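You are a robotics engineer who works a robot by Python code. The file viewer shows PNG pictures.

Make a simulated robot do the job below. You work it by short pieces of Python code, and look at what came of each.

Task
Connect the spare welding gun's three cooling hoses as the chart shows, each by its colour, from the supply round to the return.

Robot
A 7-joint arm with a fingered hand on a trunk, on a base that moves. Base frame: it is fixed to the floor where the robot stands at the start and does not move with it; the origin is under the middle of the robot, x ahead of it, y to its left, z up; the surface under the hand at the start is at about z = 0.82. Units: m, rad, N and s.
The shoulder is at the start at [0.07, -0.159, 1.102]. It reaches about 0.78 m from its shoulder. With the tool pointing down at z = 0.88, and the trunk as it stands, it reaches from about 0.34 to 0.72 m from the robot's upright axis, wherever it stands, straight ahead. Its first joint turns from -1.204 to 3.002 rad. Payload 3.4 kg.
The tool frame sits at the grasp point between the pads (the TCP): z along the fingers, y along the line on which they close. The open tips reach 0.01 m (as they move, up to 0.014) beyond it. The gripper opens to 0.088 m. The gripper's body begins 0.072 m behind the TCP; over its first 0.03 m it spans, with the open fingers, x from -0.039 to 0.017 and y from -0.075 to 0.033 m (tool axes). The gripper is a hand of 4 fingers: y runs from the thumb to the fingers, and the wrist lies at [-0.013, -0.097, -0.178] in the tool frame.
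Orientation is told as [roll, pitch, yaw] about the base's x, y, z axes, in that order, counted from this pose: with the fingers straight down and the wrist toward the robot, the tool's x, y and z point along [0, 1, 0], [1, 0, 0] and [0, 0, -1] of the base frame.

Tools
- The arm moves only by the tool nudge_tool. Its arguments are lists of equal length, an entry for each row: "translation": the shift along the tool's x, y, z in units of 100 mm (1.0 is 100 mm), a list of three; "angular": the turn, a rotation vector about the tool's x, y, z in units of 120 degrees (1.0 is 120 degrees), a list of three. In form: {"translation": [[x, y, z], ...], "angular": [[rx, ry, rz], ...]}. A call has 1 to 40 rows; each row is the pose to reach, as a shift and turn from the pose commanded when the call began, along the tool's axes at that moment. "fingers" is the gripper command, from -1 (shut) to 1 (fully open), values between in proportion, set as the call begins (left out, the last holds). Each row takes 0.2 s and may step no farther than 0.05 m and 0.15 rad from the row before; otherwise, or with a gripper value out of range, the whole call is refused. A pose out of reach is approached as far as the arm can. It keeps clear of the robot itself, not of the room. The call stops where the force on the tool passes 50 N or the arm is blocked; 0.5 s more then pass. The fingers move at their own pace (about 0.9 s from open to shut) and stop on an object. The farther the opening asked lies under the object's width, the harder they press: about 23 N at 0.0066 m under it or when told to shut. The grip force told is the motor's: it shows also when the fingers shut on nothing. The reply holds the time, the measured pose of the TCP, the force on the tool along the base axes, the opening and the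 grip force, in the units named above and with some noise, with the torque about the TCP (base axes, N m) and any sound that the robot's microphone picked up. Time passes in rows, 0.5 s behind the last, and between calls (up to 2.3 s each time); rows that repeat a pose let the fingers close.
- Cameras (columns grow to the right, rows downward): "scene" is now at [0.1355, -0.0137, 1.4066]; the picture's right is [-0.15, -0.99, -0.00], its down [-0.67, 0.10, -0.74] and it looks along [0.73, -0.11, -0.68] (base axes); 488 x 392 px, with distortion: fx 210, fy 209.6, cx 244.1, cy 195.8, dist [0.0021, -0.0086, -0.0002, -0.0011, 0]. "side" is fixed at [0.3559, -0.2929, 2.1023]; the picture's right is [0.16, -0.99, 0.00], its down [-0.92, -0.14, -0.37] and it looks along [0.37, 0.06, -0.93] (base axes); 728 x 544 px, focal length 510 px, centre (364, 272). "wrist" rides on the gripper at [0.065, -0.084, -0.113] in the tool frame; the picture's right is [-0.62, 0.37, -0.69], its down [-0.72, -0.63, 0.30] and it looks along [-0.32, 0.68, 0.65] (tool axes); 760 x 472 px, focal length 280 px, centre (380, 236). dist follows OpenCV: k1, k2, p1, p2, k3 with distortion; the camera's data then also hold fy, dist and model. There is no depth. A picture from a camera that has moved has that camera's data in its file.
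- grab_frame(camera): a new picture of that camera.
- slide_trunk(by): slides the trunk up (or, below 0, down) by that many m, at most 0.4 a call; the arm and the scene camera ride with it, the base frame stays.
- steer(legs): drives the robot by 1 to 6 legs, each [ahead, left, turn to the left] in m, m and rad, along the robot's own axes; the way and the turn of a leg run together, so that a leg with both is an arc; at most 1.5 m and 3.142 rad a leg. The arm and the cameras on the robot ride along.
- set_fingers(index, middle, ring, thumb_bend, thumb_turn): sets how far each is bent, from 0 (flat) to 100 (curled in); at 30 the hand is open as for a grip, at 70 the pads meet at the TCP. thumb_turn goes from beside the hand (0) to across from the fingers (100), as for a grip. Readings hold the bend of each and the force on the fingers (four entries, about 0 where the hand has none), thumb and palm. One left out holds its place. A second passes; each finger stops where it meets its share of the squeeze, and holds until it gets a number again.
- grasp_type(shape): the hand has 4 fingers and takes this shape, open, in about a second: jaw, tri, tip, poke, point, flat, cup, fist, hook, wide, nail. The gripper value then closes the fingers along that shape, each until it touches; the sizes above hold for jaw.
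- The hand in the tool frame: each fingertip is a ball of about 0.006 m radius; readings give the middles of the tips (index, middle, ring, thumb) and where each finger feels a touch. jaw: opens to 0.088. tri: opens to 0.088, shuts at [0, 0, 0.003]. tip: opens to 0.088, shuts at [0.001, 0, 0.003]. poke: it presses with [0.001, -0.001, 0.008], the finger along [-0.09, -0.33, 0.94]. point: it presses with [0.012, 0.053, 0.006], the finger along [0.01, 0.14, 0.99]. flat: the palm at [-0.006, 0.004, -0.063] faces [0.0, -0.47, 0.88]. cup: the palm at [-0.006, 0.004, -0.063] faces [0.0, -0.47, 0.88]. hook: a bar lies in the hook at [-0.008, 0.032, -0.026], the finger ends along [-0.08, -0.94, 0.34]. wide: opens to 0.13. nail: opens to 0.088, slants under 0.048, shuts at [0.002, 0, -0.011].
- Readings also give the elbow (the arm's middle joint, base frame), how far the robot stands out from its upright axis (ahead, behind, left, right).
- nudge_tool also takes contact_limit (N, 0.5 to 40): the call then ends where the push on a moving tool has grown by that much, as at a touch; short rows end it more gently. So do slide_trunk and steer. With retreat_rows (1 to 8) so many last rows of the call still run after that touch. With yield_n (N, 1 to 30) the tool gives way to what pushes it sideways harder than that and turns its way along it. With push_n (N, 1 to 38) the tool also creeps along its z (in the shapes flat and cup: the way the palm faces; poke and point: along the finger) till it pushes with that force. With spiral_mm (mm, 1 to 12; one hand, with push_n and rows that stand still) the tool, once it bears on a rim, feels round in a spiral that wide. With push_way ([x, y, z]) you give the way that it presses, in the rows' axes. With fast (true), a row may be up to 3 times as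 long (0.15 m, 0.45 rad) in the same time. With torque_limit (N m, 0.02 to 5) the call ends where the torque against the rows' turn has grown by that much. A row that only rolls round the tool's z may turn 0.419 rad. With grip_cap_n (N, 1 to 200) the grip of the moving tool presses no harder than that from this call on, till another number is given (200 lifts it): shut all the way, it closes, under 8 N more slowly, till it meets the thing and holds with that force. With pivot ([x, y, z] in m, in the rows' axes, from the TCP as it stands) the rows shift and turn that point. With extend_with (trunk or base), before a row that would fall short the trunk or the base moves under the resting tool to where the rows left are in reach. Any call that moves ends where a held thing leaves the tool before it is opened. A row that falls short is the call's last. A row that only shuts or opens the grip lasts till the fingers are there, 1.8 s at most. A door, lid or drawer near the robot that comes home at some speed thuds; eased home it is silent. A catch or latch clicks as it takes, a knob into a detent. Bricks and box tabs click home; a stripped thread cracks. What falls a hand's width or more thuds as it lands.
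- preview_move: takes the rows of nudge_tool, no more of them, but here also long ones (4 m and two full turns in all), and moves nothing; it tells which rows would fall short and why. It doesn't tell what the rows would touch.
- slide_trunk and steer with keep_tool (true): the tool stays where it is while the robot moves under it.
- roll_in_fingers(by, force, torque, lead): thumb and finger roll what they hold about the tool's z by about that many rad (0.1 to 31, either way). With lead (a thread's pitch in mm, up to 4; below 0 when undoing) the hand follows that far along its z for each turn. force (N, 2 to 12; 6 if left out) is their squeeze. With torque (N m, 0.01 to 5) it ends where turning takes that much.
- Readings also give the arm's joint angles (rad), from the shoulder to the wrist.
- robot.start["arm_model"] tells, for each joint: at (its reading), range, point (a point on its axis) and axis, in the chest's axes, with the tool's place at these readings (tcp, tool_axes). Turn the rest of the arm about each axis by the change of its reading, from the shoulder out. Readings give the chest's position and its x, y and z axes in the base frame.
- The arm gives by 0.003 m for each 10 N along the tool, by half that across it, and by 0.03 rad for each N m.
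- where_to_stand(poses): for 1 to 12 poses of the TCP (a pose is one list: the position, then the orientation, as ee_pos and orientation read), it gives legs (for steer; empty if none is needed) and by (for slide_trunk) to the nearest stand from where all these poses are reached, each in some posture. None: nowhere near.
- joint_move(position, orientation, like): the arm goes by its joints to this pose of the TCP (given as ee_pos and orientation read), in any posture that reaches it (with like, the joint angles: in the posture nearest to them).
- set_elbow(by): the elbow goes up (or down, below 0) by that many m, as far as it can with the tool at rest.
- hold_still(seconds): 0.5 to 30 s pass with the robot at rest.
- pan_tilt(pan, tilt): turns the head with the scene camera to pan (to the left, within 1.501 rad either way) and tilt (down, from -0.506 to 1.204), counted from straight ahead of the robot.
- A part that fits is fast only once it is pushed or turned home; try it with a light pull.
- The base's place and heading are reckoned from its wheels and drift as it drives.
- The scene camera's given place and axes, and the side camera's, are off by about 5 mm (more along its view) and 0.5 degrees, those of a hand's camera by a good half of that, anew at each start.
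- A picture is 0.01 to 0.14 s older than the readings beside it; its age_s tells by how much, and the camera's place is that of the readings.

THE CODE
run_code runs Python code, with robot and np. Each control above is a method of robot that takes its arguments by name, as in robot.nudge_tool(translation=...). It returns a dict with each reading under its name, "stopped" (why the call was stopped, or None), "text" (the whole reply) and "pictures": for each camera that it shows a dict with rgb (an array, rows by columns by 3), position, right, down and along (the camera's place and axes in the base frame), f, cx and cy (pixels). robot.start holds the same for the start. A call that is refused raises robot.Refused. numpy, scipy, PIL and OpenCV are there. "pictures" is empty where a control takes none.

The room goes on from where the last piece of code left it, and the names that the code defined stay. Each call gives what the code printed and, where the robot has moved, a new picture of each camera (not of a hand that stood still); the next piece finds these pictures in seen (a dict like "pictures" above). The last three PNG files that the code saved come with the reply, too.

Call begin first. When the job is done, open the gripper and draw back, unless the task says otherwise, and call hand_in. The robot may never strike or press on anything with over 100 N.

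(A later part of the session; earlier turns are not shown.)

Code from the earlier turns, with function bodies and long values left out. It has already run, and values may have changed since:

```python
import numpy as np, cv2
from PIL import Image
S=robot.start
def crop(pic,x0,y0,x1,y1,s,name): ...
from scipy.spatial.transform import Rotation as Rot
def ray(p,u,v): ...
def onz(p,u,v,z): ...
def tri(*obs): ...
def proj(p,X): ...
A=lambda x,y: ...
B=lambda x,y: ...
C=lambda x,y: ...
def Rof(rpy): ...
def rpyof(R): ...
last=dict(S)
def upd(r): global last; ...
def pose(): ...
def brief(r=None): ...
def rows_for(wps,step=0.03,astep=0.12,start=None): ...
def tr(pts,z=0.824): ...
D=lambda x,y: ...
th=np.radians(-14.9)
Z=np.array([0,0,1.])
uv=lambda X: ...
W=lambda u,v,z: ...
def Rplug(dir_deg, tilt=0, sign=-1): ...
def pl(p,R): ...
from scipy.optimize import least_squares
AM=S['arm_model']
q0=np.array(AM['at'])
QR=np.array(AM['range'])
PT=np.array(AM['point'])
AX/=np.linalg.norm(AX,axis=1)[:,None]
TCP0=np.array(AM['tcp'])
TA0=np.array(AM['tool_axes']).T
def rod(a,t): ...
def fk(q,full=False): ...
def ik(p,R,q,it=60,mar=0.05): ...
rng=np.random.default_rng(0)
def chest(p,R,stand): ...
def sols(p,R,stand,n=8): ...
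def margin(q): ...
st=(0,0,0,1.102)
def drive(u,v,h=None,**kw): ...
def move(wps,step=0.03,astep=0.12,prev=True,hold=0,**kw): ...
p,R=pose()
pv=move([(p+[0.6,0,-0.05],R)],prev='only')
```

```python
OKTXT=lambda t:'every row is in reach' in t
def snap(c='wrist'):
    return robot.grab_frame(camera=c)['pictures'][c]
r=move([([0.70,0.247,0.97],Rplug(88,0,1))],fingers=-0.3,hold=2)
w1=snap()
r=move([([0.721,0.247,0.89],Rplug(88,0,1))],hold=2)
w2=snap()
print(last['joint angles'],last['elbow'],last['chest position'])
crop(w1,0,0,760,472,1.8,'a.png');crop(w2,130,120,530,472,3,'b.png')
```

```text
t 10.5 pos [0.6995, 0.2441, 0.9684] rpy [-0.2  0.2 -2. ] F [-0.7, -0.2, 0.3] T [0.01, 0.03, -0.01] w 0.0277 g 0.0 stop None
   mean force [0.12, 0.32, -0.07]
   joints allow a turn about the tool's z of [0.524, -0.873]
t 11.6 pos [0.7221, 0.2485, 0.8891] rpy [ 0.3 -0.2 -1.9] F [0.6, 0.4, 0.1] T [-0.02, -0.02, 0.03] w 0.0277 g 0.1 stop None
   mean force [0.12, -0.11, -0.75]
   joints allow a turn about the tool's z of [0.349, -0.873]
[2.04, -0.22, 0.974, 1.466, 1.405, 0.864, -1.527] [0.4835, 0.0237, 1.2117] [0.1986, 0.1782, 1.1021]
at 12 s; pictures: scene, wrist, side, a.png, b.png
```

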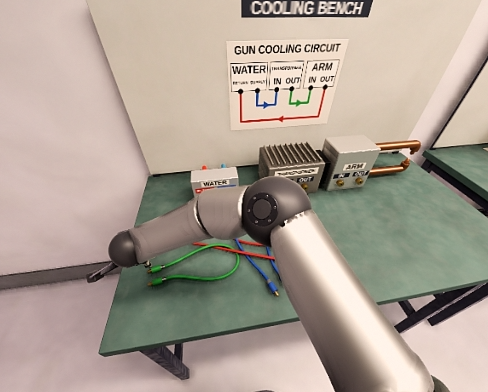

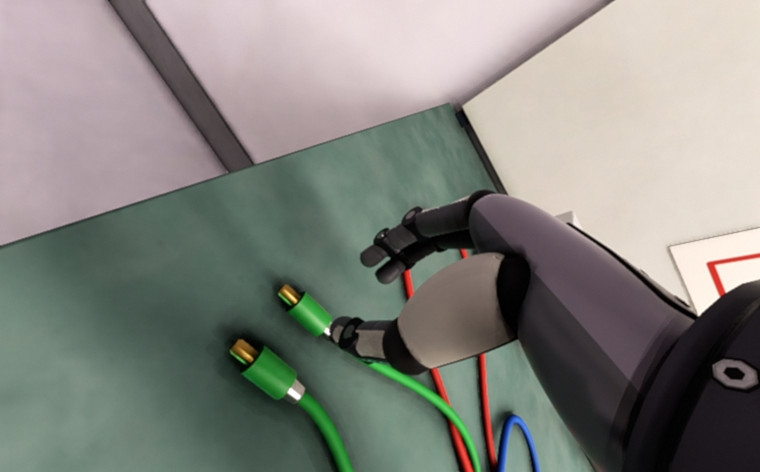

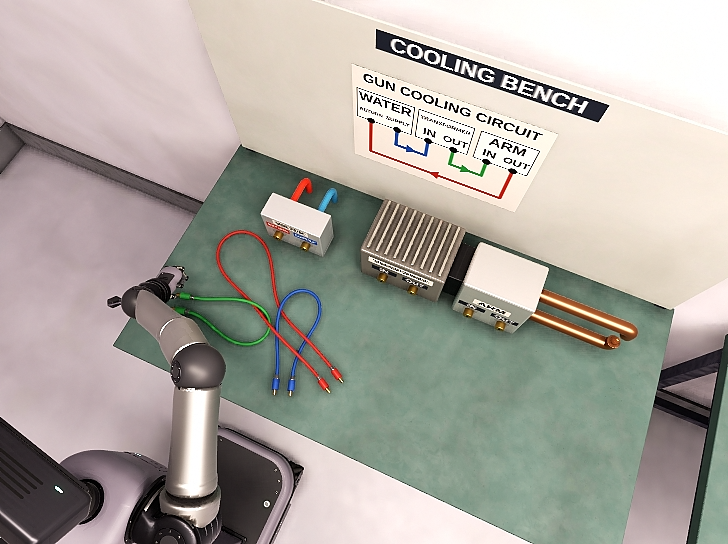

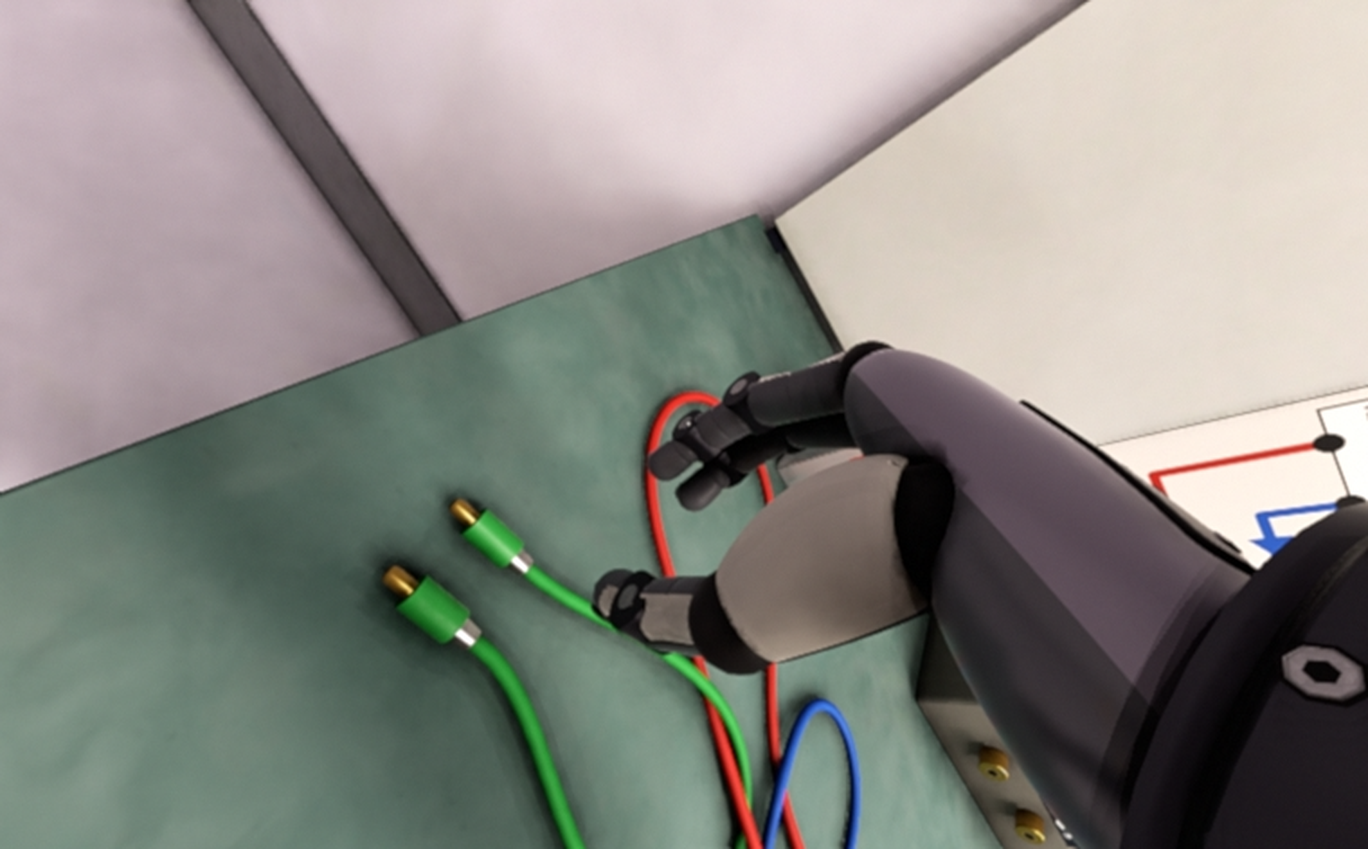

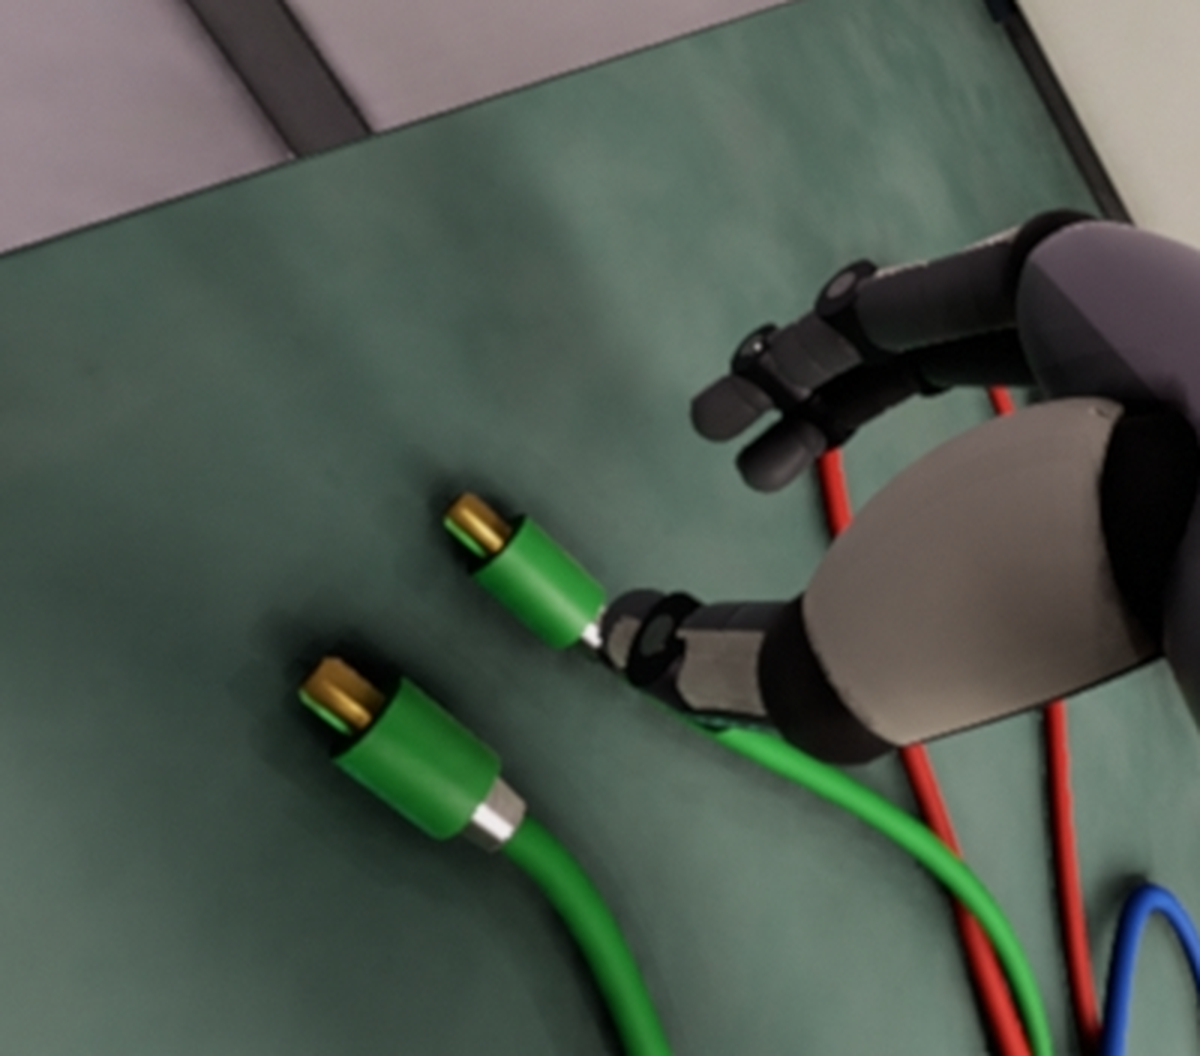

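```python
from scipy.spatial import ConvexHull
def score(rgb,col):
    a=rgb.astype(float);r,g,b=a[...,0],a[...,1],a[...,2]
    if col=='g': s=(g-np.maximum(r,b))/(g+15); lo,hi=0.24,0.44
    if col=='b': s=(b-np.maximum(r,g))/(b+15); lo,hi=0.0,0.40
    if col=='r': s=(r-np.maximum(b,g))/(r+15); lo,hi=0.0,0.55
    if col=='y': s=(np.minimum(r,g*1.25)-b)/(r+15)*(r>g); lo,hi=0.1,0.5
    return np.clip((s-lo)/(hi-lo),0,1)
ANG=np.linspace(0,2*np.pi,28,endpoint=False)
def cylpoly(pic,c,d,a,b,r):
    e1=np.cross(d,[0,0,1.]);e1/=np.linalg.norm(e1);e2=np.cross(d,e1)
    ring=r*(np.cos(ANG)[:,None]*e1+np.sin(ANG)[:,None]*e2)
    q=proj(pic,np.vstack([c+a*d+ring,c+b*d+ring]));h=ConvexHull(q);return q[h.vertices],h.equations
def cover(eq,G,soft=0.6):
    sdist=(G@eq[:,:2].T+eq[:,2]).max(1);return 1/(1+np.exp(np.clip(sdist/soft*1.7,-30,30)))
PD=dict(rb=0.009,lb=0.026,rt=0.0045,lt=0.014,rf=0.005,lf=0.010)
def dirv(az,el): return np.array([np.cos(az)*np.cos(el),np.sin(az)*np.cos(el),np.sin(el)])
def render(pic,c,d,G,D_=None):
    D_=D_ or PD;h=D_['lb']/2
    parts=[('y',h,h+D_['lt'],D_['rt']),('c',-h,h,D_['rb']),('f',-h-D_['lf'],-h,D_['rf']),('h',-h-D_['lf']-0.02,-h-D_['lf'],0.004)]
    s=(np.array(pic['position'])-c)@d
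    parts.sort(key=lambda p:-max(p[1]-s,s-p[2],0))
    mc=np.zeros(len(G));my=np.zeros(len(G))
    for k,a,b,r in parts:
        cv=cover(cylpoly(pic,c,d,a,b,r)[1],G)
        mc=mc*(1-cv)+cv*(k in 'ch');my=my*(1-cv)+cv*(k=='y')
    return mc,my
def region(pic,c,d,pad=0.006,mask=None):
    h=PD['lb']/2;q,eq=cylpoly(pic,c,d,-h-PD['lf']*0.8,h+PD['lt']+pad,PD['rb']+pad)
    H,Wd=pic['rgb'].shape[:2];x0,y0=np.maximum(q.min(0).astype(int),0);x1,y1=np.minimum(q.max(0).astype(int)+2,[Wd,H])
    xx,yy=np.meshgrid(np.arange(x0,x1),np.arange(y0,y1));I=np.c_[xx.ravel(),yy.ravel()]
    k=((I+PIX)@eq[:,:2].T+eq[:,2]).max(1)<0
    if mask is not None: k&=~mask[I[:,1],I[:,0]]
    return I[k]
PIX=0.5
def overlay(pic,cds,name=None,s=5,pad=45):
    cs=np.array([proj(pic,c) for c,d in cds]);H,Wd=pic['rgb'].shape[:2]
    x0,y0=np.maximum(cs.min(0)-pad,0).astype(int);x1,y1=np.minimum(cs.max(0)+pad,[Wd,H]).astype(int)
    im=np.array(Image.fromarray(pic['rgb']).crop((x0,y0,x1,y1)).resize(((x1-x0)*s,(y1-y0)*s),Image.BICUBIC));h=PD['lb']/2
    for c,d in cds:
        for a,b,r in [(h,h+PD['lt'],PD['rt']),(-h,h,PD['rb']),(-h-PD['lf'],-h,PD['rf'])]:
            q=cylpoly(pic,c,d,a,b,r)[0];cv2.polylines(im,[np.round((q-[x0,y0])*s).astype(np.int32)],True,(255,255,0),1)
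    if name: Image.fromarray(im).save(name)
    return im
for n,o in dict(g1=((w1,495/1.8,538/1.8),(w2,130+540/3,120+583/3)),g2=((w1,433/1.8,608/1.8),(w2,130+418/3,120+760/3))).items(): print(n,tri(*o))
g1=tri((w1,495/1.8,538/1.8),(w2,130+540/3,120+583/3))[0];g2=tri((w1,433/1.8,608/1.8),(w2,130+418/3,120+760/3))[0]
keys=list(PD)
x=np.r_[g1[:2]*1000,88,g2[:2]*1000,84,(g1[2]+g2[2])*500,[PD[k]*1000 for k in keys]]
for it in range(2):
    data=[]
    for pic in (w1,w2):
        sg=score(pic['rgb'],'g');sy=score(pic['rgb'],'y')
        for j in (0,1):
            c=np.r_[x[3*j:3*j+2],x[6]]/1000;I=region(pic,c,dirv(np.radians(x[3*j+2]),0))
            data.append((pic,j,I+PIX,sg[I[:,1],I[:,0]],sy[I[:,1],I[:,0]]))
    def res(x):
        D_={k:x[7+i]/1000 for i,k in enumerate(keys)};D_['lf']=0.01;o=[]
        for pic,j,G,a,b in data:
            mc,my=render(pic,np.r_[x[3*j:3*j+2],x[6]]/1000,dirv(np.radians(x[3*j+2]),0),G,D_);o+=[mc-a,0.7*(my-b)]
        return np.concatenate(o)
    x=least_squares(res,x,diff_step=None,method='lm',x_scale=1.0).x
    print(x)
PD.update({k:x[7+i]/1000 for i,k in enumerate(keys)});PD['lf']=0.01
cds=[(np.r_[x[3*j:3*j+2],x[6]]/1000,dirv(np.radians(x[3*j+2]),0)) for j in (0,1)]
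overlay(w1,cds,'a.png');overlay(w2,cds,'b.png')
Image.fromarray((np.hstack([score(w2['rgb'],'g')[250:430,200:380],score(w2['rgb'],'y')[250:430,200:380]])*255).astype('uint8')).resize((1080,540)).save('c.png')
```

```text
g1 (array([0.7216, 0.2413, 0.8217]), [0.0004, 0.0004])
g2 (array([0.6756, 0.2481, 0.8326]), [0.0006, 0.0006])
[719.1096 243.6394  85.2285 676.8562 246.0235  84.5869 826.1959   8.9735  25.5561   3.8902  13.6765  15.2355  10.    ]
[ 719.392   243.3715   85.2242  677.      245.7853   84.5851  825.5273    9.0022   25.6734    3.9086   13.714  -455.3779   10.    ]
at 12 s; pictures: a.png, b.png, c.png
```

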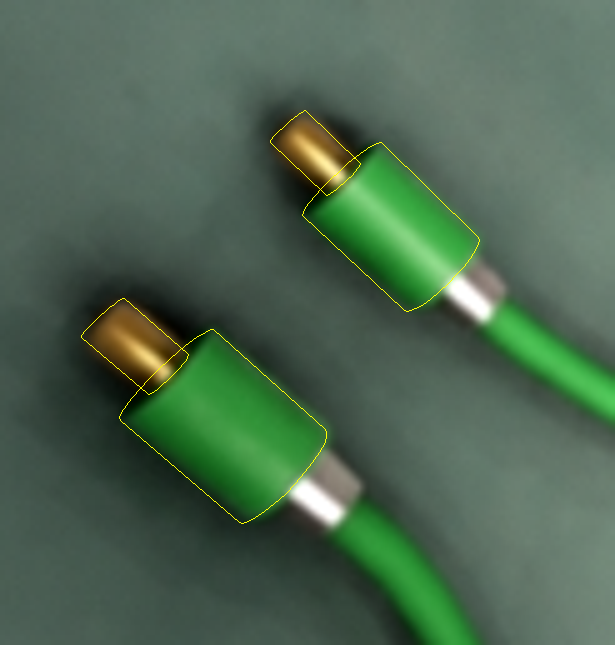

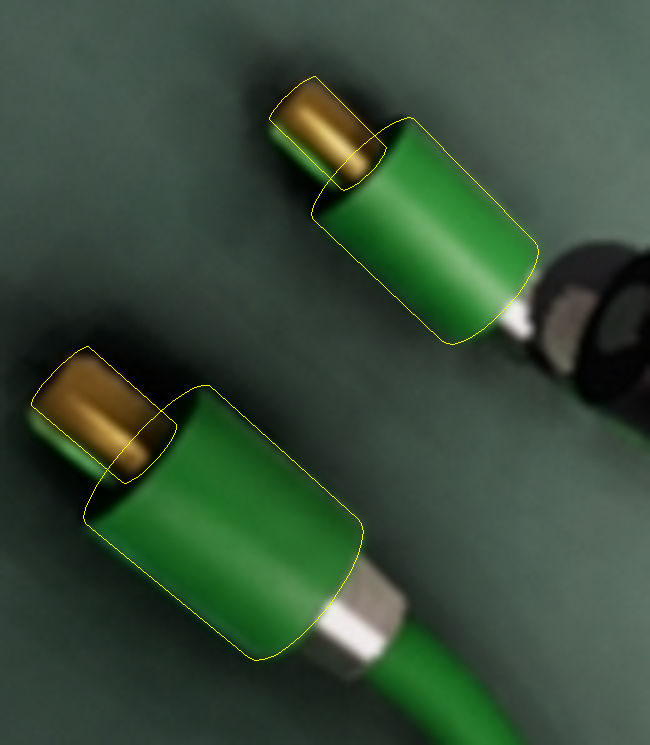

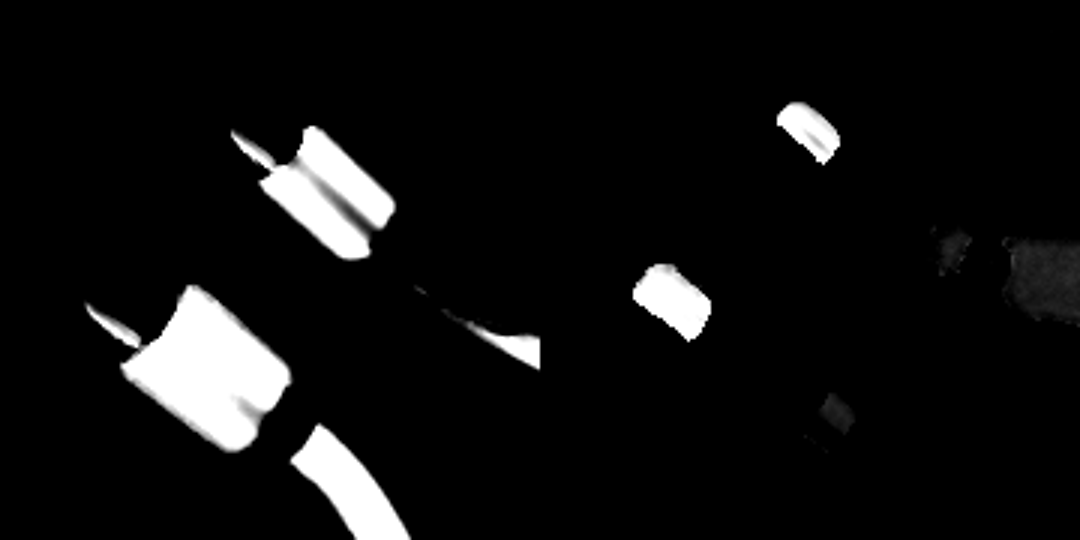

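```python
PD.update(rb=0.009,lb=0.026,rt=0.004,lt=0.014,rf=0.0048,lf=0.010)
ws=[]
for p,d in [([0.70,0.28,0.865],88),([0.75,0.25,0.865],88),([0.76,0.20,0.865],88)]:
    move([(p,Rplug(d,0,1))],hold=2);ws.append(snap())
ims=[]
for w in ws:
    c=proj(w,[0.70,0.25,0.826]).astype(int);ims.append(np.array(Image.fromarray(w['rgb']).crop((c[0]-90,c[1]-90,c[0]+90,c[1]+90)).resize((630,630),Image.BICUBIC)))
Image.fromarray(np.hstack(ims)).save('a.png')
```

```text
t 12.8 pos [0.6995, 0.2812, 0.8677] rpy [-0.2 -0.1 -1.9] F [0.6, 0.2, 0.7] T [-0.04, -0.03, -0.02] w 0.0277 g 0.0 stop None
   mean force [-0.17, 0.17, -0.06]
   joints allow a turn about the tool's z of [0.175, -0.873]
t 13.7 pos [0.7488, 0.25, 0.8654] rpy [-0.2 -0.1 -1.9] F [0.4, 0.5, 0.1] T [-0.03, 0.0, 0.0] w 0.0277 g 0.0 stop None
   mean force [-0.11, 0.37, 0.19]
   joints allow a turn about the tool's z of [0.349, -0.873]
t 14.6 pos [0.7592, 0.1999, 0.8652] rpy [ 0.5  0.2 -1.9] F [0.0, 0.5, 0.6] T [0.0, -0.01, 0.03] w 0.0277 g 0.1 stop None
   mean force [-0.17, -0.41, -0.34]
   joints allow a turn about the tool's z of [1.047, -0.698]
at 15 s; pictures: scene, wrist, side, a.png
```

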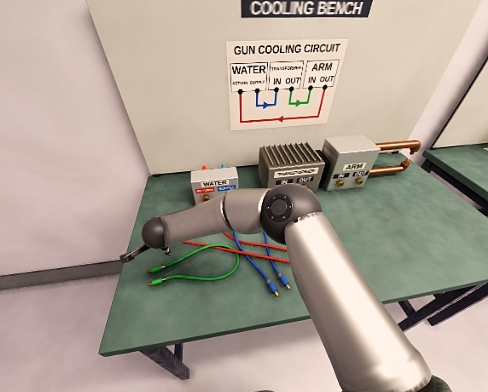

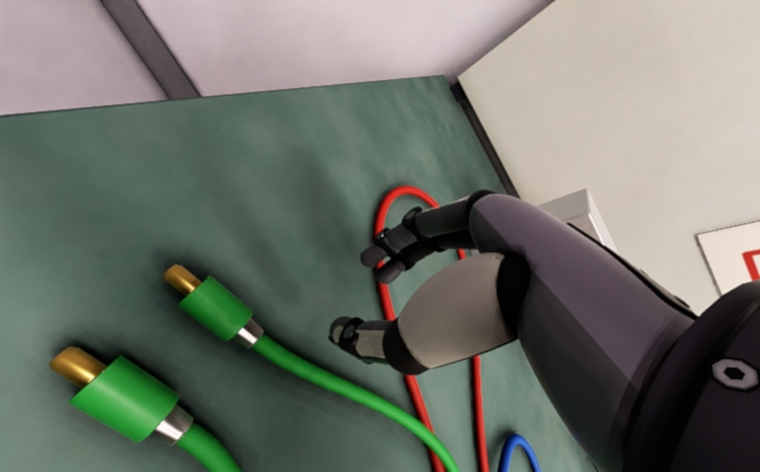

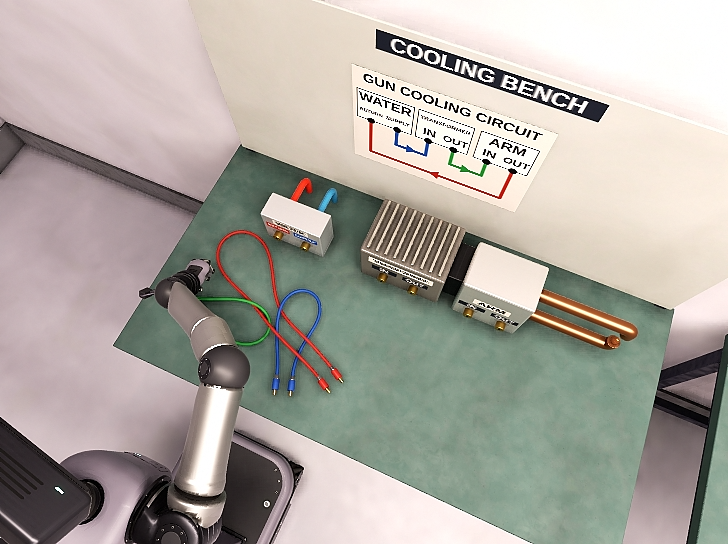

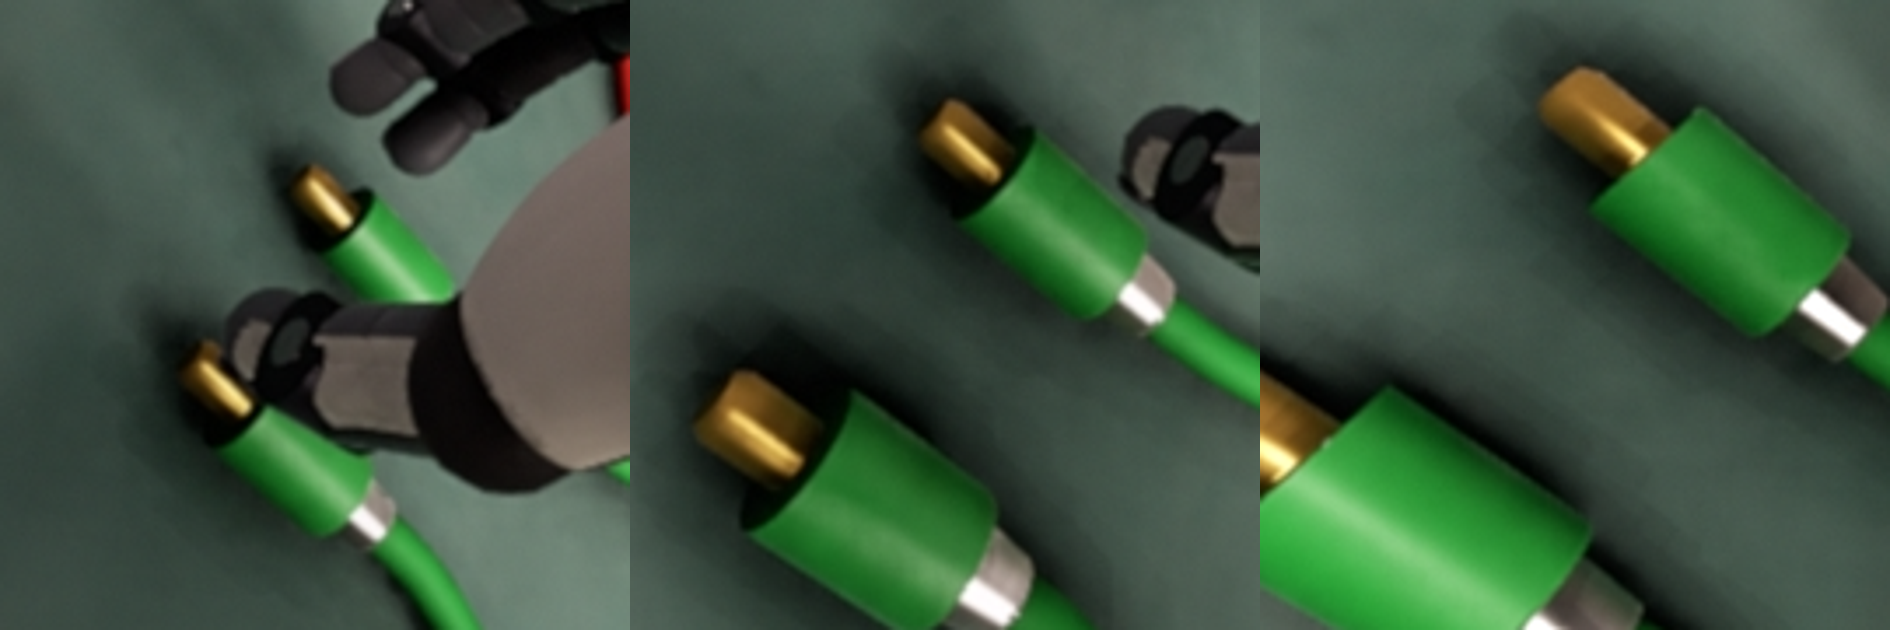

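```python
move([([0.775,0.22,0.84],Rplug(88,0,1))],hold=2)
r=move([([0.775,0.22,0.818],Rplug(88,0,1))],step=0.002,contact_limit=3)
r=upd(robot.hold_still(seconds=0.6));brief(r);print(r['fingertips'],r['finger forces'])
p,R=pose();print([(p+R@np.array(t))[2]-0.006 for t in r['fingertips']])
move([([0.775,0.22,0.88],Rplug(88,0,1))])
for p,d,t in [([0.74,0.20,0.89],50,0),([0.72,0.17,0.90],25,0),([0.72,0.27,0.90],125,0),([0.67,0.30,0.90],150,0),([0.72,0.21,0.89],88,25)]:
    try:
        move([(p,Rplug(d,t,1))],hold=4);ws.append(snap())
    except RuntimeError as e: print(e)
ims=[]
for w in ws[3:]:
    c=proj(w,[0.70,0.25,0.826]).astype(int);ims.append(np.array(Image.fromarray(w['rgb']).crop((c[0]-90,c[1]-90,c[0]+90,c[1]+90)).resize((360,360),Image.BICUBIC)))
Image.fromarray(np.hstack(ims)).save('a.png')
```

```text
t 15.5 pos [0.775, 0.2167, 0.8403] rpy [-0.2  0.1 -2.4] F [0.1, 0.2, 0.4] T [-0.01, 0.0, -0.01] w 0.0277 g 0.0 stop None
   mean force [0.43, 0.17, 0.0]
   joints allow a turn about the tool's z of [0.698, -0.698]
t 17.5 pos [0.7777, 0.2206, 0.8311] rpy [-0.1  0.  -2.4] F [-0.4, -0.1, 0.4] T [0.01, 0.02, -0.02] w 0.03 g 0.0 stop stopped in row 7: the force on the tool changed by as much as was asked; the commanded pose now lies on the row's line, as far along as the tool got
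   joints allow a turn about the tool's z of [0.698, -0.698]
   stopped in row 7 the force on the tool changed by as much as was asked; the commanded pose now lies on the row's line, as far along as the tool got
t 18.1 pos [0.7767, 0.2189, 0.831] rpy [-0.1 -0.1 -1.9] F [0.1, 0.4, 1.3] T [0.0, 0.02, -0.03] w 0.0297 g 0.0 stop None
   mean force [-0.09, 0.3, 1.19]
   touch [[0.0113, 0.0222, 0.01], None, None, [0.0029, -0.0245, 0.0105]]
[[0.0068, 0.022, 0.004], [-0.0067, 0.0211, 0.003], [-0.0208, -0.0054, -0.0471], [-0.0004, -0.0214, 0.0035]] [0.6, 0.0, 0.0, 0.1, 1.6, 0.0]
[np.float64(0.8210152040008653), np.float64(0.8220278029920156), np.float64(0.872115352887049), np.float64(0.8214790035032988)]
t 18.9 pos [0.7755, 0.22, 0.8779] rpy [-0.1  0.1 -2. ] F [0.2, 0.8, -0.4] T [-0.02, 0.01, 0.01] w 0.0291 g 0.0 stop None
   joints allow a turn about the tool's z of [0.698, -0.698]
t 20.9 pos [0.7386, 0.2004, 0.891] rpy [ -0.1   0.1 -40. ] F [-0.3, 0.6, 0.1] T [0.03, -0.01, 0.01] w 0.0291 g 0.0 stop None
   mean force [-0.29, -0.31, 0.08]
   joints allow a turn about the tool's z of [0.175, -1.396]
t 22.9 pos [0.7207, 0.1704, 0.8988] rpy [  0.2  -0.1 -65.3] F [0.7, 0.2, 0.4] T [0.02, 0.02, -0.02] w 0.0291 g 0.1 stop None
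   mean force [-0.1, 0.14, 0.03]
   joints allow a turn about the tool's z of [0.175, -1.92]
t 26.8 pos [0.7194, 0.2704, 0.9011] rpy [-0.1  0.1 35.1] F [-0.4, -0.3, -0.3] T [0.02, 0.02, 0.04] w 0.0291 g 0.0 stop None
   mean force [-0.02, 0.05, -0.08]
   joints allow a turn about the tool's z of [0.873, -0.175]
t 29.2 pos [0.6687, 0.2991, 0.8991] rpy [-0.2  0.  59.9] F [0.6, -0.2, 0.4] T [-0.02, -0.02, 0.0] w 0.0291 g 0.1 stop None
   mean force [-0.05, 0.14, 0.16]
   joints allow a turn about the tool's z of [1.222, 0.0]
t 32.0 pos [0.7209, 0.2115, 0.8904] rpy [25.2 -0.2 -2.2] F [-0.5, -0.1, 0.1] T [-0.01, 0.0, -0.03] w 0.0291 g 0.1 stop None
   mean force [0.07, -0.15, -0.13]
   joints allow a turn about the tool's z of [1.92, -2.269]
at 32 s; pictures: scene, wrist, side, a.png
```

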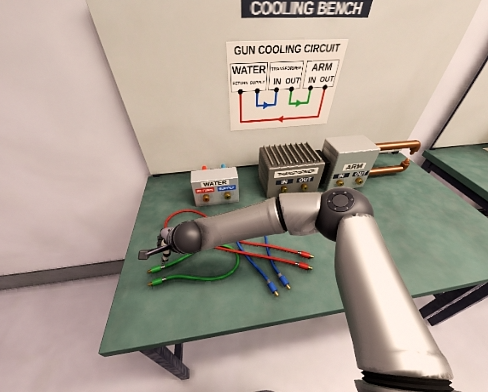

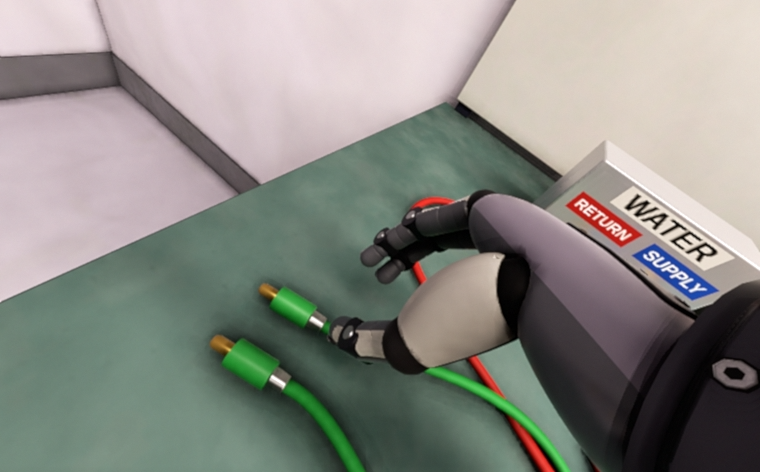

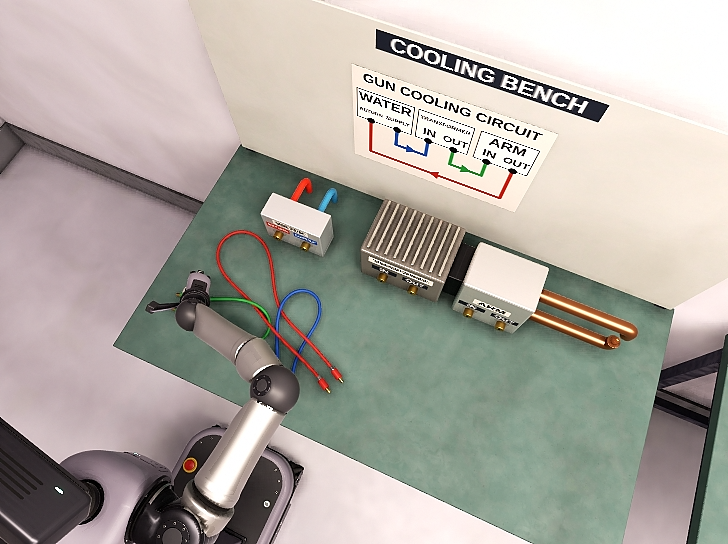

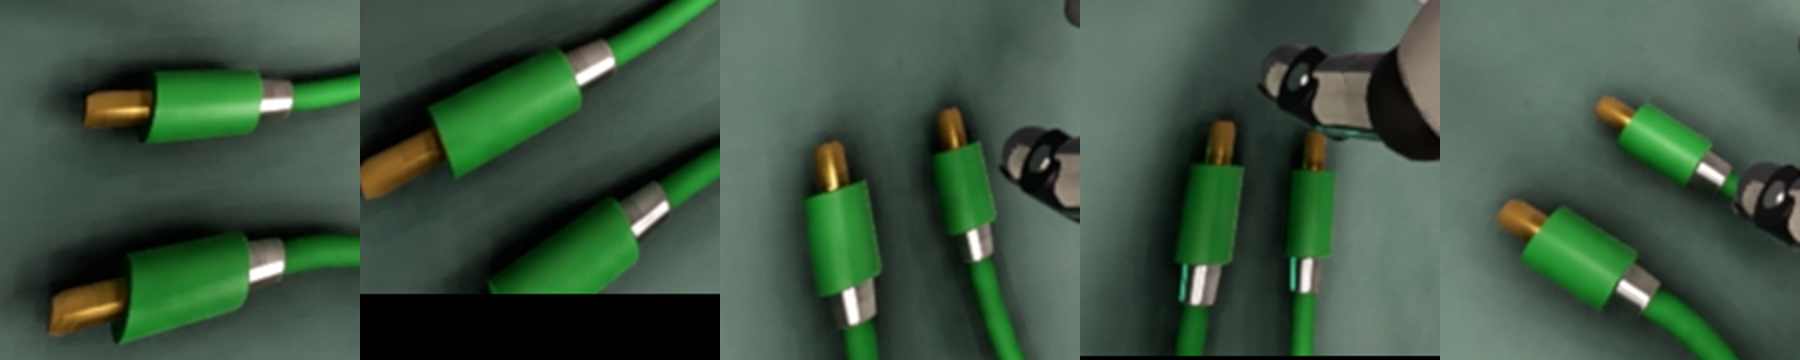

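```python
ZT=0.8207;ZP=ZT+0.009
def corr(pic,e):
    C_=np.stack([pic['right'],pic['down'],pic['along']],1);u_,_,v_=np.linalg.svd(C_);C_=u_@v_
    C2=C_@Rot.from_rotvec(np.radians(e[3:6])).as_matrix();q=dict(pic)
    q['position']=np.array(pic['position'])+C_@e[:3]/1000;q['right'],q['down'],q['along']=C2.T;return q
def fit1(pic,col,c,az,el=0,free=(0,1,3),mask=None,its=3,pad=0.008,prior=None):
    sg=score(pic['rgb'],col);sy=score(pic['rgb'],'y');x=np.r_[np.array(c)*1000,az,el];free=list(free)
    for it in range(its):
        I=region(pic,x[:3]/1000,dirv(*np.radians(x[3:])),pad if it==0 else 0.004,mask);G=I+PIX;a=sg[I[:,1],I[:,0]];b=sy[I[:,1],I[:,0]];xb=x.copy()
        def res(y):
            xx=xb.copy();xx[free]+=y-100;mc,my=render(pic,xx[:3]/1000,dirv(*np.radians(xx[3:])),G);return np.r_[mc-a,0.6*(my-b)]
        o=least_squares(res,np.full(len(free),100.),diff_step=1e-3,method='trf',xtol=1e-5,max_nfev=40);x[free]+=o.x-100
    return x,np.sqrt(np.mean(o.fun**2))
views=[w1,w2]+ws
obs=[]
for i,w in enumerate(views):
    for j,(c,d) in enumerate(cds):
        q=proj(w,c)
        if not(30<q[0]<730 and 30<q[1]<445) or i==2: continue
        xx,e=fit1(w,'g',c,85)
        obs.append((i,j,xx));print(i,j,xx,round(e,3))
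def res(y):
    o=[]
    for i,j,xx in obs:
        w=corr(views[i],y[:6]);c=np.r_[y[6+2*j:8+2*j],y[10]]/1000
        o+=list((proj(w,c)-proj(views[i],xx[:3]/1000))/1.2)
    return np.r_[o,y[:3]/3,y[3:6]/0.3,(y[10]-ZP*1000)/0.5]
o=least_squares(res,np.r_[np.zeros(6),719,243,677,246,829]);print(o.x,o.fun)
```

```text
0 0 [719.3118 243.0663 825.5273  86.5305   0.    ] 0.105
0 1 [677.2803 245.461  825.5273  85.8506   0.    ] 0.082
1 0 [719.391  243.1151 825.5273  84.7578   0.    ] 0.159
1 1 [676.8909 245.6038 825.5273  84.526    0.    ] 0.125
3 0 [719.7937 241.8868 825.5273  86.7506   0.    ] 0.124
3 1 [676.7663 244.403  825.5273  86.4824   0.    ] 0.127
4 0 [718.4593 244.3282 825.5273  86.9532   0.    ] 0.092
4 1 [675.883  246.6823 825.5273  86.4614   0.    ] 0.106
5 0 [718.7042 245.6212 825.5273  86.3382   0.    ] 0.109
5 1 [676.1086 248.0652 825.5273  86.6297   0.    ] 0.093
6 0 [720.1132 249.9336 825.5273  86.576    0.    ] 0.083
7 0 [721.1022 240.1112 825.5273  87.0112   0.    ] 0.086
7 1 [678.7355 242.4109 825.5273  86.2827   0.    ] 0.079
8 0 [723.0825 239.436  825.5273  86.4672   0.    ] 0.095
8 1 [680.4543 241.7784 825.5273  85.2326   0.    ] 0.109
9 0 [718.0496 244.2604 825.5273  86.8881   0.    ] 0.084
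9 1 [675.759  246.5152 825.5273  86.3307   0.    ] 0.081
[  1.3849  -2.6629   4.0027   0.1429   0.0976   0.1127 722.8307 244.577  681.4045 246.6176 829.4888] [-0.5553  0.0897 -0.4662  0.4732  0.1607  0.1537  0.7045  0.4959 -1.2726  0.6095 -0.798   0.9319  0.427  -0.1473  0.8843  0.3514 -1.6449  0.1882 -1.1428
  0.3299  1.97   -0.7872 -0.3143 -0.4846 -0.4283 -0.2034  0.7502  0.1595  1.0772  0.5407 -0.0452 -1.5837  0.2771 -1.7907  0.4616 -0.8876  1.3342  0.4764
  0.3253  0.3758 -0.4224]
at 32 s; pictures: none, as the robot has not moved
```

```python
ECAL=o.x[:6].copy()
L=[]
for i in range(8):
    r=robot.grab_frame(camera='wrist');w=r['pictures']['wrist']
    if i==0: print(r.keys())
    print(w['position'],w['along'],r.get('ee_pos'),r.get('orientation'),r.get('clock'));L.append(r)
```

```text
dict_keys(['stopped', 'text', 'taken', 'pictures'])
[0.6363 0.2243 1.0205] [ 0.6837 -0.04   -0.7287] None None None
[0.6363 0.2243 1.0205] [ 0.6837 -0.04   -0.7287] None None None
[0.6363 0.2243 1.0205] [ 0.6837 -0.04   -0.7287] None None None
[0.6363 0.2243 1.0205] [ 0.6837 -0.04   -0.7287] None None None
[0.6363 0.2243 1.0205] [ 0.6837 -0.04   -0.7287] None None None
[0.6363 0.2243 1.0205] [ 0.6837 -0.04   -0.7287] None None None
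[0.6363 0.2243 1.0205] [ 0.6837 -0.04   -0.7287] None None None
[0.6363 0.2243 1.0205] [ 0.6837 -0.04   -0.7287] None None None
at 32 s; pictures: none, as the robot has not moved
```

```python
L=[]
for i in range(10):
    r=upd(robot.hold_still(seconds=0.5));w=snap();p,R=pose()
    Cc=np.stack([w['right'],w['down'],w['along']],1)
    L.append((R.T@(w['position']-p),R.T@Cc))
    print(r['ee_pos'],r['orientation'],w['position'],w['along'],L[-1][0],r['joint angles'],r['chest position'])
print(np.mean([l[1] for l in L],0))
```

```text
[0.7207, 0.2112, 0.8907] [0.439, -0.003, -0.036] [0.6362 0.224  1.0208] [ 0.6837 -0.0398 -0.7288] [ 0.0642 -0.0845 -0.1138] [1.794, 0.243, 1.145, 1.714, 1.007, 0.667, -1.36] [0.1983, 0.1789, 1.1038]
[0.7208, 0.2112, 0.8907] [0.439, -0.003, -0.036] [0.6362 0.2239 1.0208] [ 0.6836 -0.0398 -0.7288] [ 0.0641 -0.0846 -0.1139] [1.794, 0.244, 1.145, 1.714, 1.007, 0.667, -1.36] [0.1983, 0.1789, 1.1038]
[0.7207, 0.2112, 0.8907] [0.439, -0.003, -0.036] [0.6362 0.224  1.0208] [ 0.6836 -0.0398 -0.7288] [ 0.0642 -0.0845 -0.1138] [1.794, 0.243, 1.145, 1.714, 1.007, 0.667, -1.36] [0.1983, 0.1789, 1.1038]
[0.7207, 0.2112, 0.8907] [0.439, -0.003, -0.036] [0.6362 0.224  1.0208] [ 0.6836 -0.0398 -0.7288] [ 0.0642 -0.0845 -0.1138] [1.794, 0.243, 1.145, 1.714, 1.007, 0.667, -1.36] [0.1983, 0.1789, 1.1038]
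[0.7207, 0.2112, 0.8907] [0.439, -0.003, -0.036] [0.6362 0.224  1.0208] [ 0.6836 -0.0398 -0.7288] [ 0.0642 -0.0845 -0.1138] [1.794, 0.243, 1.145, 1.714, 1.007, 0.667, -1.36] [0.1983, 0.1789, 1.1038]
[0.7207, 0.2112, 0.8907] [0.439, -0.003, -0.036] [0.6362 0.224  1.0208] [ 0.6836 -0.0398 -0.7288] [ 0.0642 -0.0845 -0.1138] [1.794, 0.243, 1.145, 1.714, 1.007, 0.667, -1.36] [0.1983, 0.1789, 1.1038]
[0.7208, 0.2112, 0.8907] [0.439, -0.003, -0.036] [0.6362 0.224  1.0208] [ 0.6836 -0.0398 -0.7288] [ 0.0642 -0.0846 -0.1139] [1.794, 0.243, 1.145, 1.714, 1.007, 0.667, -1.36] [0.1983, 0.1789, 1.1038]
[0.7207, 0.2112, 0.8907] [0.439, -0.003, -0.036] [0.6362 0.224  1.0208] [ 0.6836 -0.0398 -0.7288] [ 0.0642 -0.0845 -0.1138] [1.794, 0.243, 1.145, 1.714, 1.007, 0.667, -1.36] [0.1983, 0.1789, 1.1038]
[0.7207, 0.2112, 0.8907] [0.439, -0.003, -0.036] [0.6362 0.224  1.0208] [ 0.6836 -0.0398 -0.7288] [ 0.0642 -0.0845 -0.1138] [1.794, 0.243, 1.145, 1.714, 1.007, 0.667, -1.36] [0.1983, 0.1789, 1.1038]
[0.7207, 0.2112, 0.8907] [0.439, -0.003, -0.036] [0.6362 0.224  1.0208] [ 0.6836 -0.0398 -0.7288] [ 0.0642 -0.0845 -0.1138] [1.794, 0.243, 1.145, 1.714, 1.007, 0.667, -1.36] [0.1983, 0.1789, 1.1038]
[[-0.6206 -0.714  -0.3244]
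 [ 0.3692 -0.6309  0.6824]
 [-0.6918  0.3038  0.6551]]
at 37 s; pictures: scene, wrist, side
```

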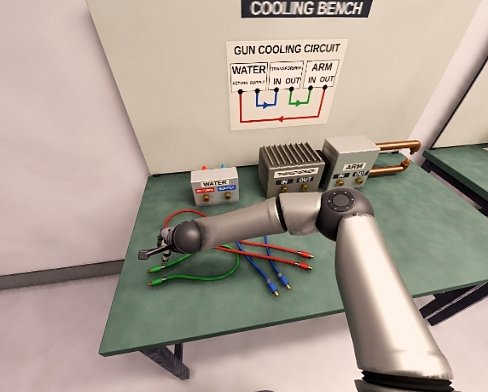

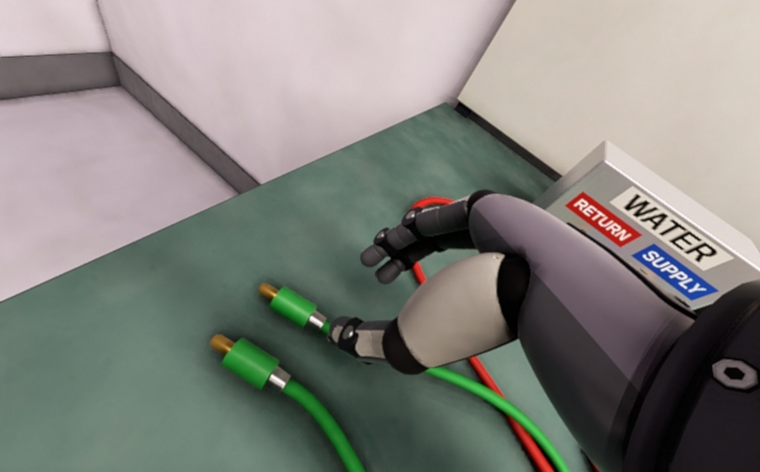

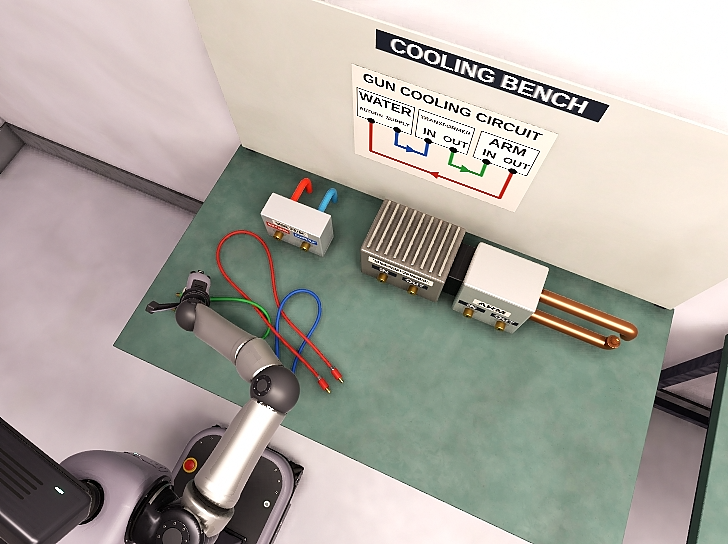

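```python
CT_p=np.mean([l[0] for l in L],0);CT_R=np.mean([l[1] for l in L],0)
def toolcam(rgb,e=None):
    q=dict(position=CT_p,right=CT_R[:,0],down=CT_R[:,1],along=CT_R[:,2],f=280.4,cx=380.,cy=236.,rgb=rgb)
    return corr(q,ECAL if e is None else e)
def tipsover(rgb,tips,name,es):
    s=8;x0,y0,x1,y1=310,210,440,370
    im=np.array(Image.fromarray(rgb).crop((x0,y0,x1,y1)).resize(((x1-x0)*s,(y1-y0)*s),Image.BICUBIC))
    im=np.clip(255*(im/255.)**0.7,0,255).astype('uint8').copy()
    for e,colr in zip(es,[(255,0,0),(255,255,0)]):
        tc=toolcam(rgb,e)
        for t in tips:
            t=np.array(t);q=proj(tc,t);rr=0.006/((t-tc['position'])@tc['along'])*280.4
            cv2.circle(im,tuple(np.round((q-[x0,y0])*s).astype(int).tolist()),int(rr*s),colr,1)
    Image.fromarray(im).save(name)
tipsover(w['rgb'],last['fingertips'],'a.png',[np.zeros(6),ECAL]);print(last['fingertips'],toolcam(None)['position'])
```

```text
[[0.0068, 0.022, 0.004], [-0.0067, 0.0211, 0.003], [-0.0208, -0.0054, -0.0471], [-0.0004, -0.0214, 0.0035]] [ 0.064  -0.0796 -0.113 ]
at 37 s; pictures: a.png
```

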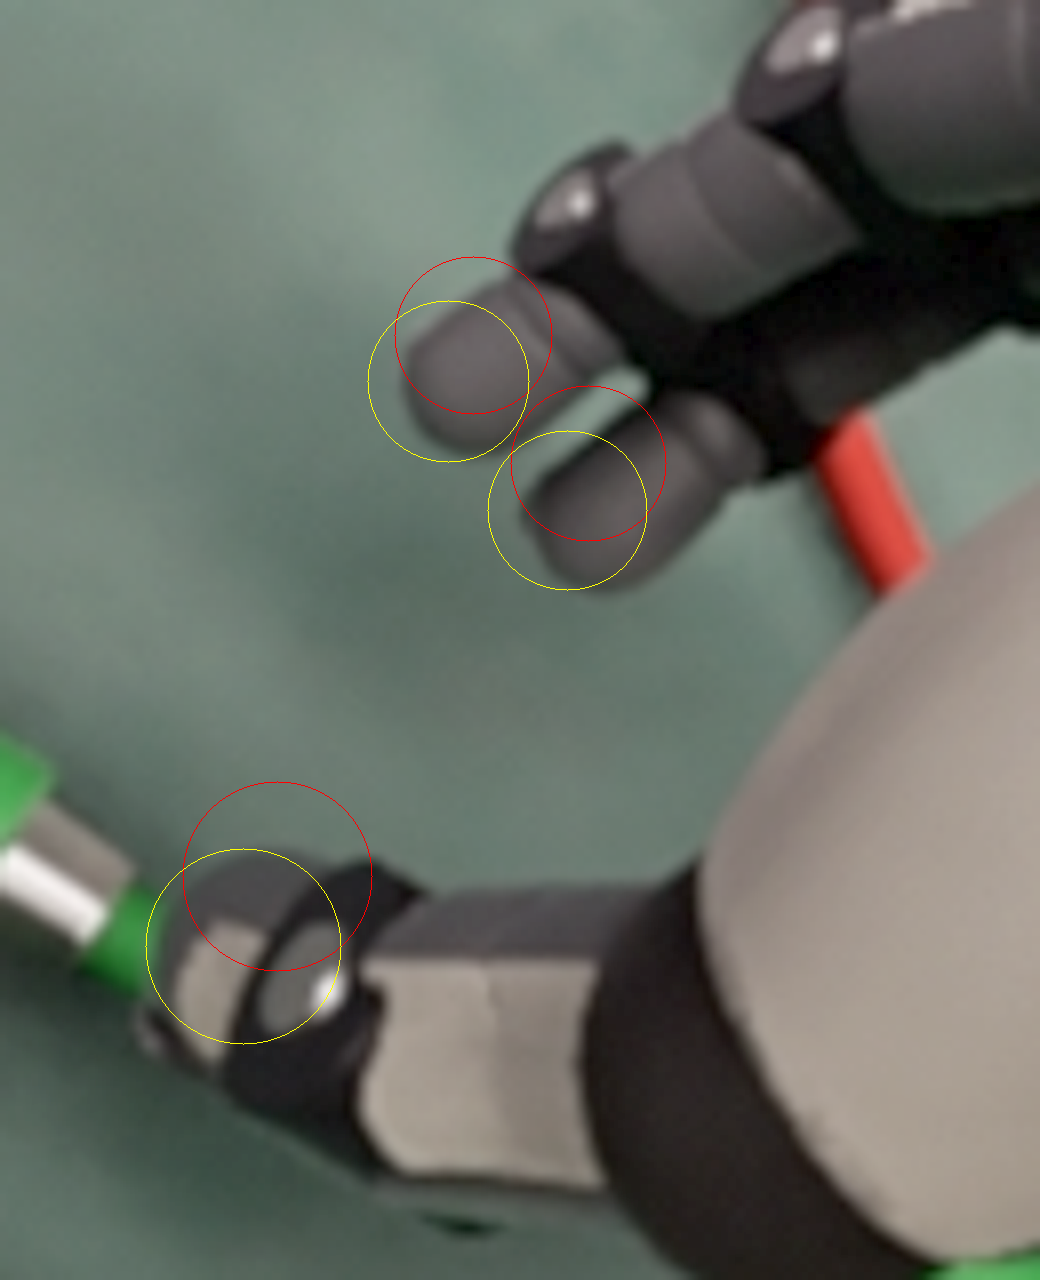

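```python
def look(t=0.8):
    upd(robot.hold_still(seconds=t));w=corr(snap(),ECAL);w['tool']=pose();return w
def goto(p,R,tol=0.0006,n=3,**kw):
    move([(p,R)],hold=2,**kw)
def hand(): print('tips',last['fingertips'],'ff',last['finger forces'],'touch',last.get('touch'),'q',last['joint angles'])
def grip(f,n=5,**kw):
    r=upd(robot.nudge_tool(translation=[[0,0,0]]*n,angular=[[0,0,0]]*n,fingers=f,**kw));brief(r);return r
Rg=Rplug(86.5,0,1)
move([([0.7228,0.2446,0.86],Rg)],hold=3)
w=look();xx,e=fit1(w,'g',[0.7228,0.2446,ZP],86.5);print(xx,e);overlay(w,[(xx[:3]/1000,dirv(*np.radians(xx[3:])))],'a.png')
move([([0.7228,0.2446,0.8325],Rg)],step=0.01,hold=2,contact_limit=6)
w=look();brief();hand()
crop(w,230,170,480,400,4,'b.png')
```

```text
t 38.7 pos [0.7225, 0.2446, 0.8591] rpy [ 0.1  0.2 -3.3] F [-0.2, 0.4, -0.2] T [0.02, 0.04, -0.02] w 0.0291 g 0.0 stop None
   mean force [0.34, 0.17, -0.23]
   joints allow a turn about the tool's z of [0.873, -0.873]
[723.1754 242.7929 829.7     86.8048   0.    ] 0.1966240715467539
t 41.1 pos [0.7242, 0.2472, 0.8335] rpy [ 0.2  0.2 -3.7] F [0.3, 0.3, -0.2] T [0.01, -0.06, -0.03] w 0.0291 g 0.0 stop None
   mean force [0.2, 0.46, 0.22]
   joints allow a turn about the tool's z of [0.698, -0.698]
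t 41.9 pos [0.7241, 0.2472, 0.8334] rpy [ 0.1  0.3 -3.7] F [-0.6, 0.3, 0.4] T [0.01, -0.01, 0.02] w 0.0291 g 0.0 stop None
   mean force [-0.04, -0.04, 0.06]
tips [[0.0068, 0.022, 0.004], [-0.0067, 0.0211, 0.003], [-0.0208, -0.0054, -0.0471], [-0.0004, -0.0214, 0.0035]] ff [0.0, 0.0, 0.0, 0.0, 0.0, 0.0] touch None q [1.794, -0.188, 1.03, 1.41, 1.164, 0.969, -1.478]
at 42 s; pictures: scene, wrist, side, a.png, b.png
```

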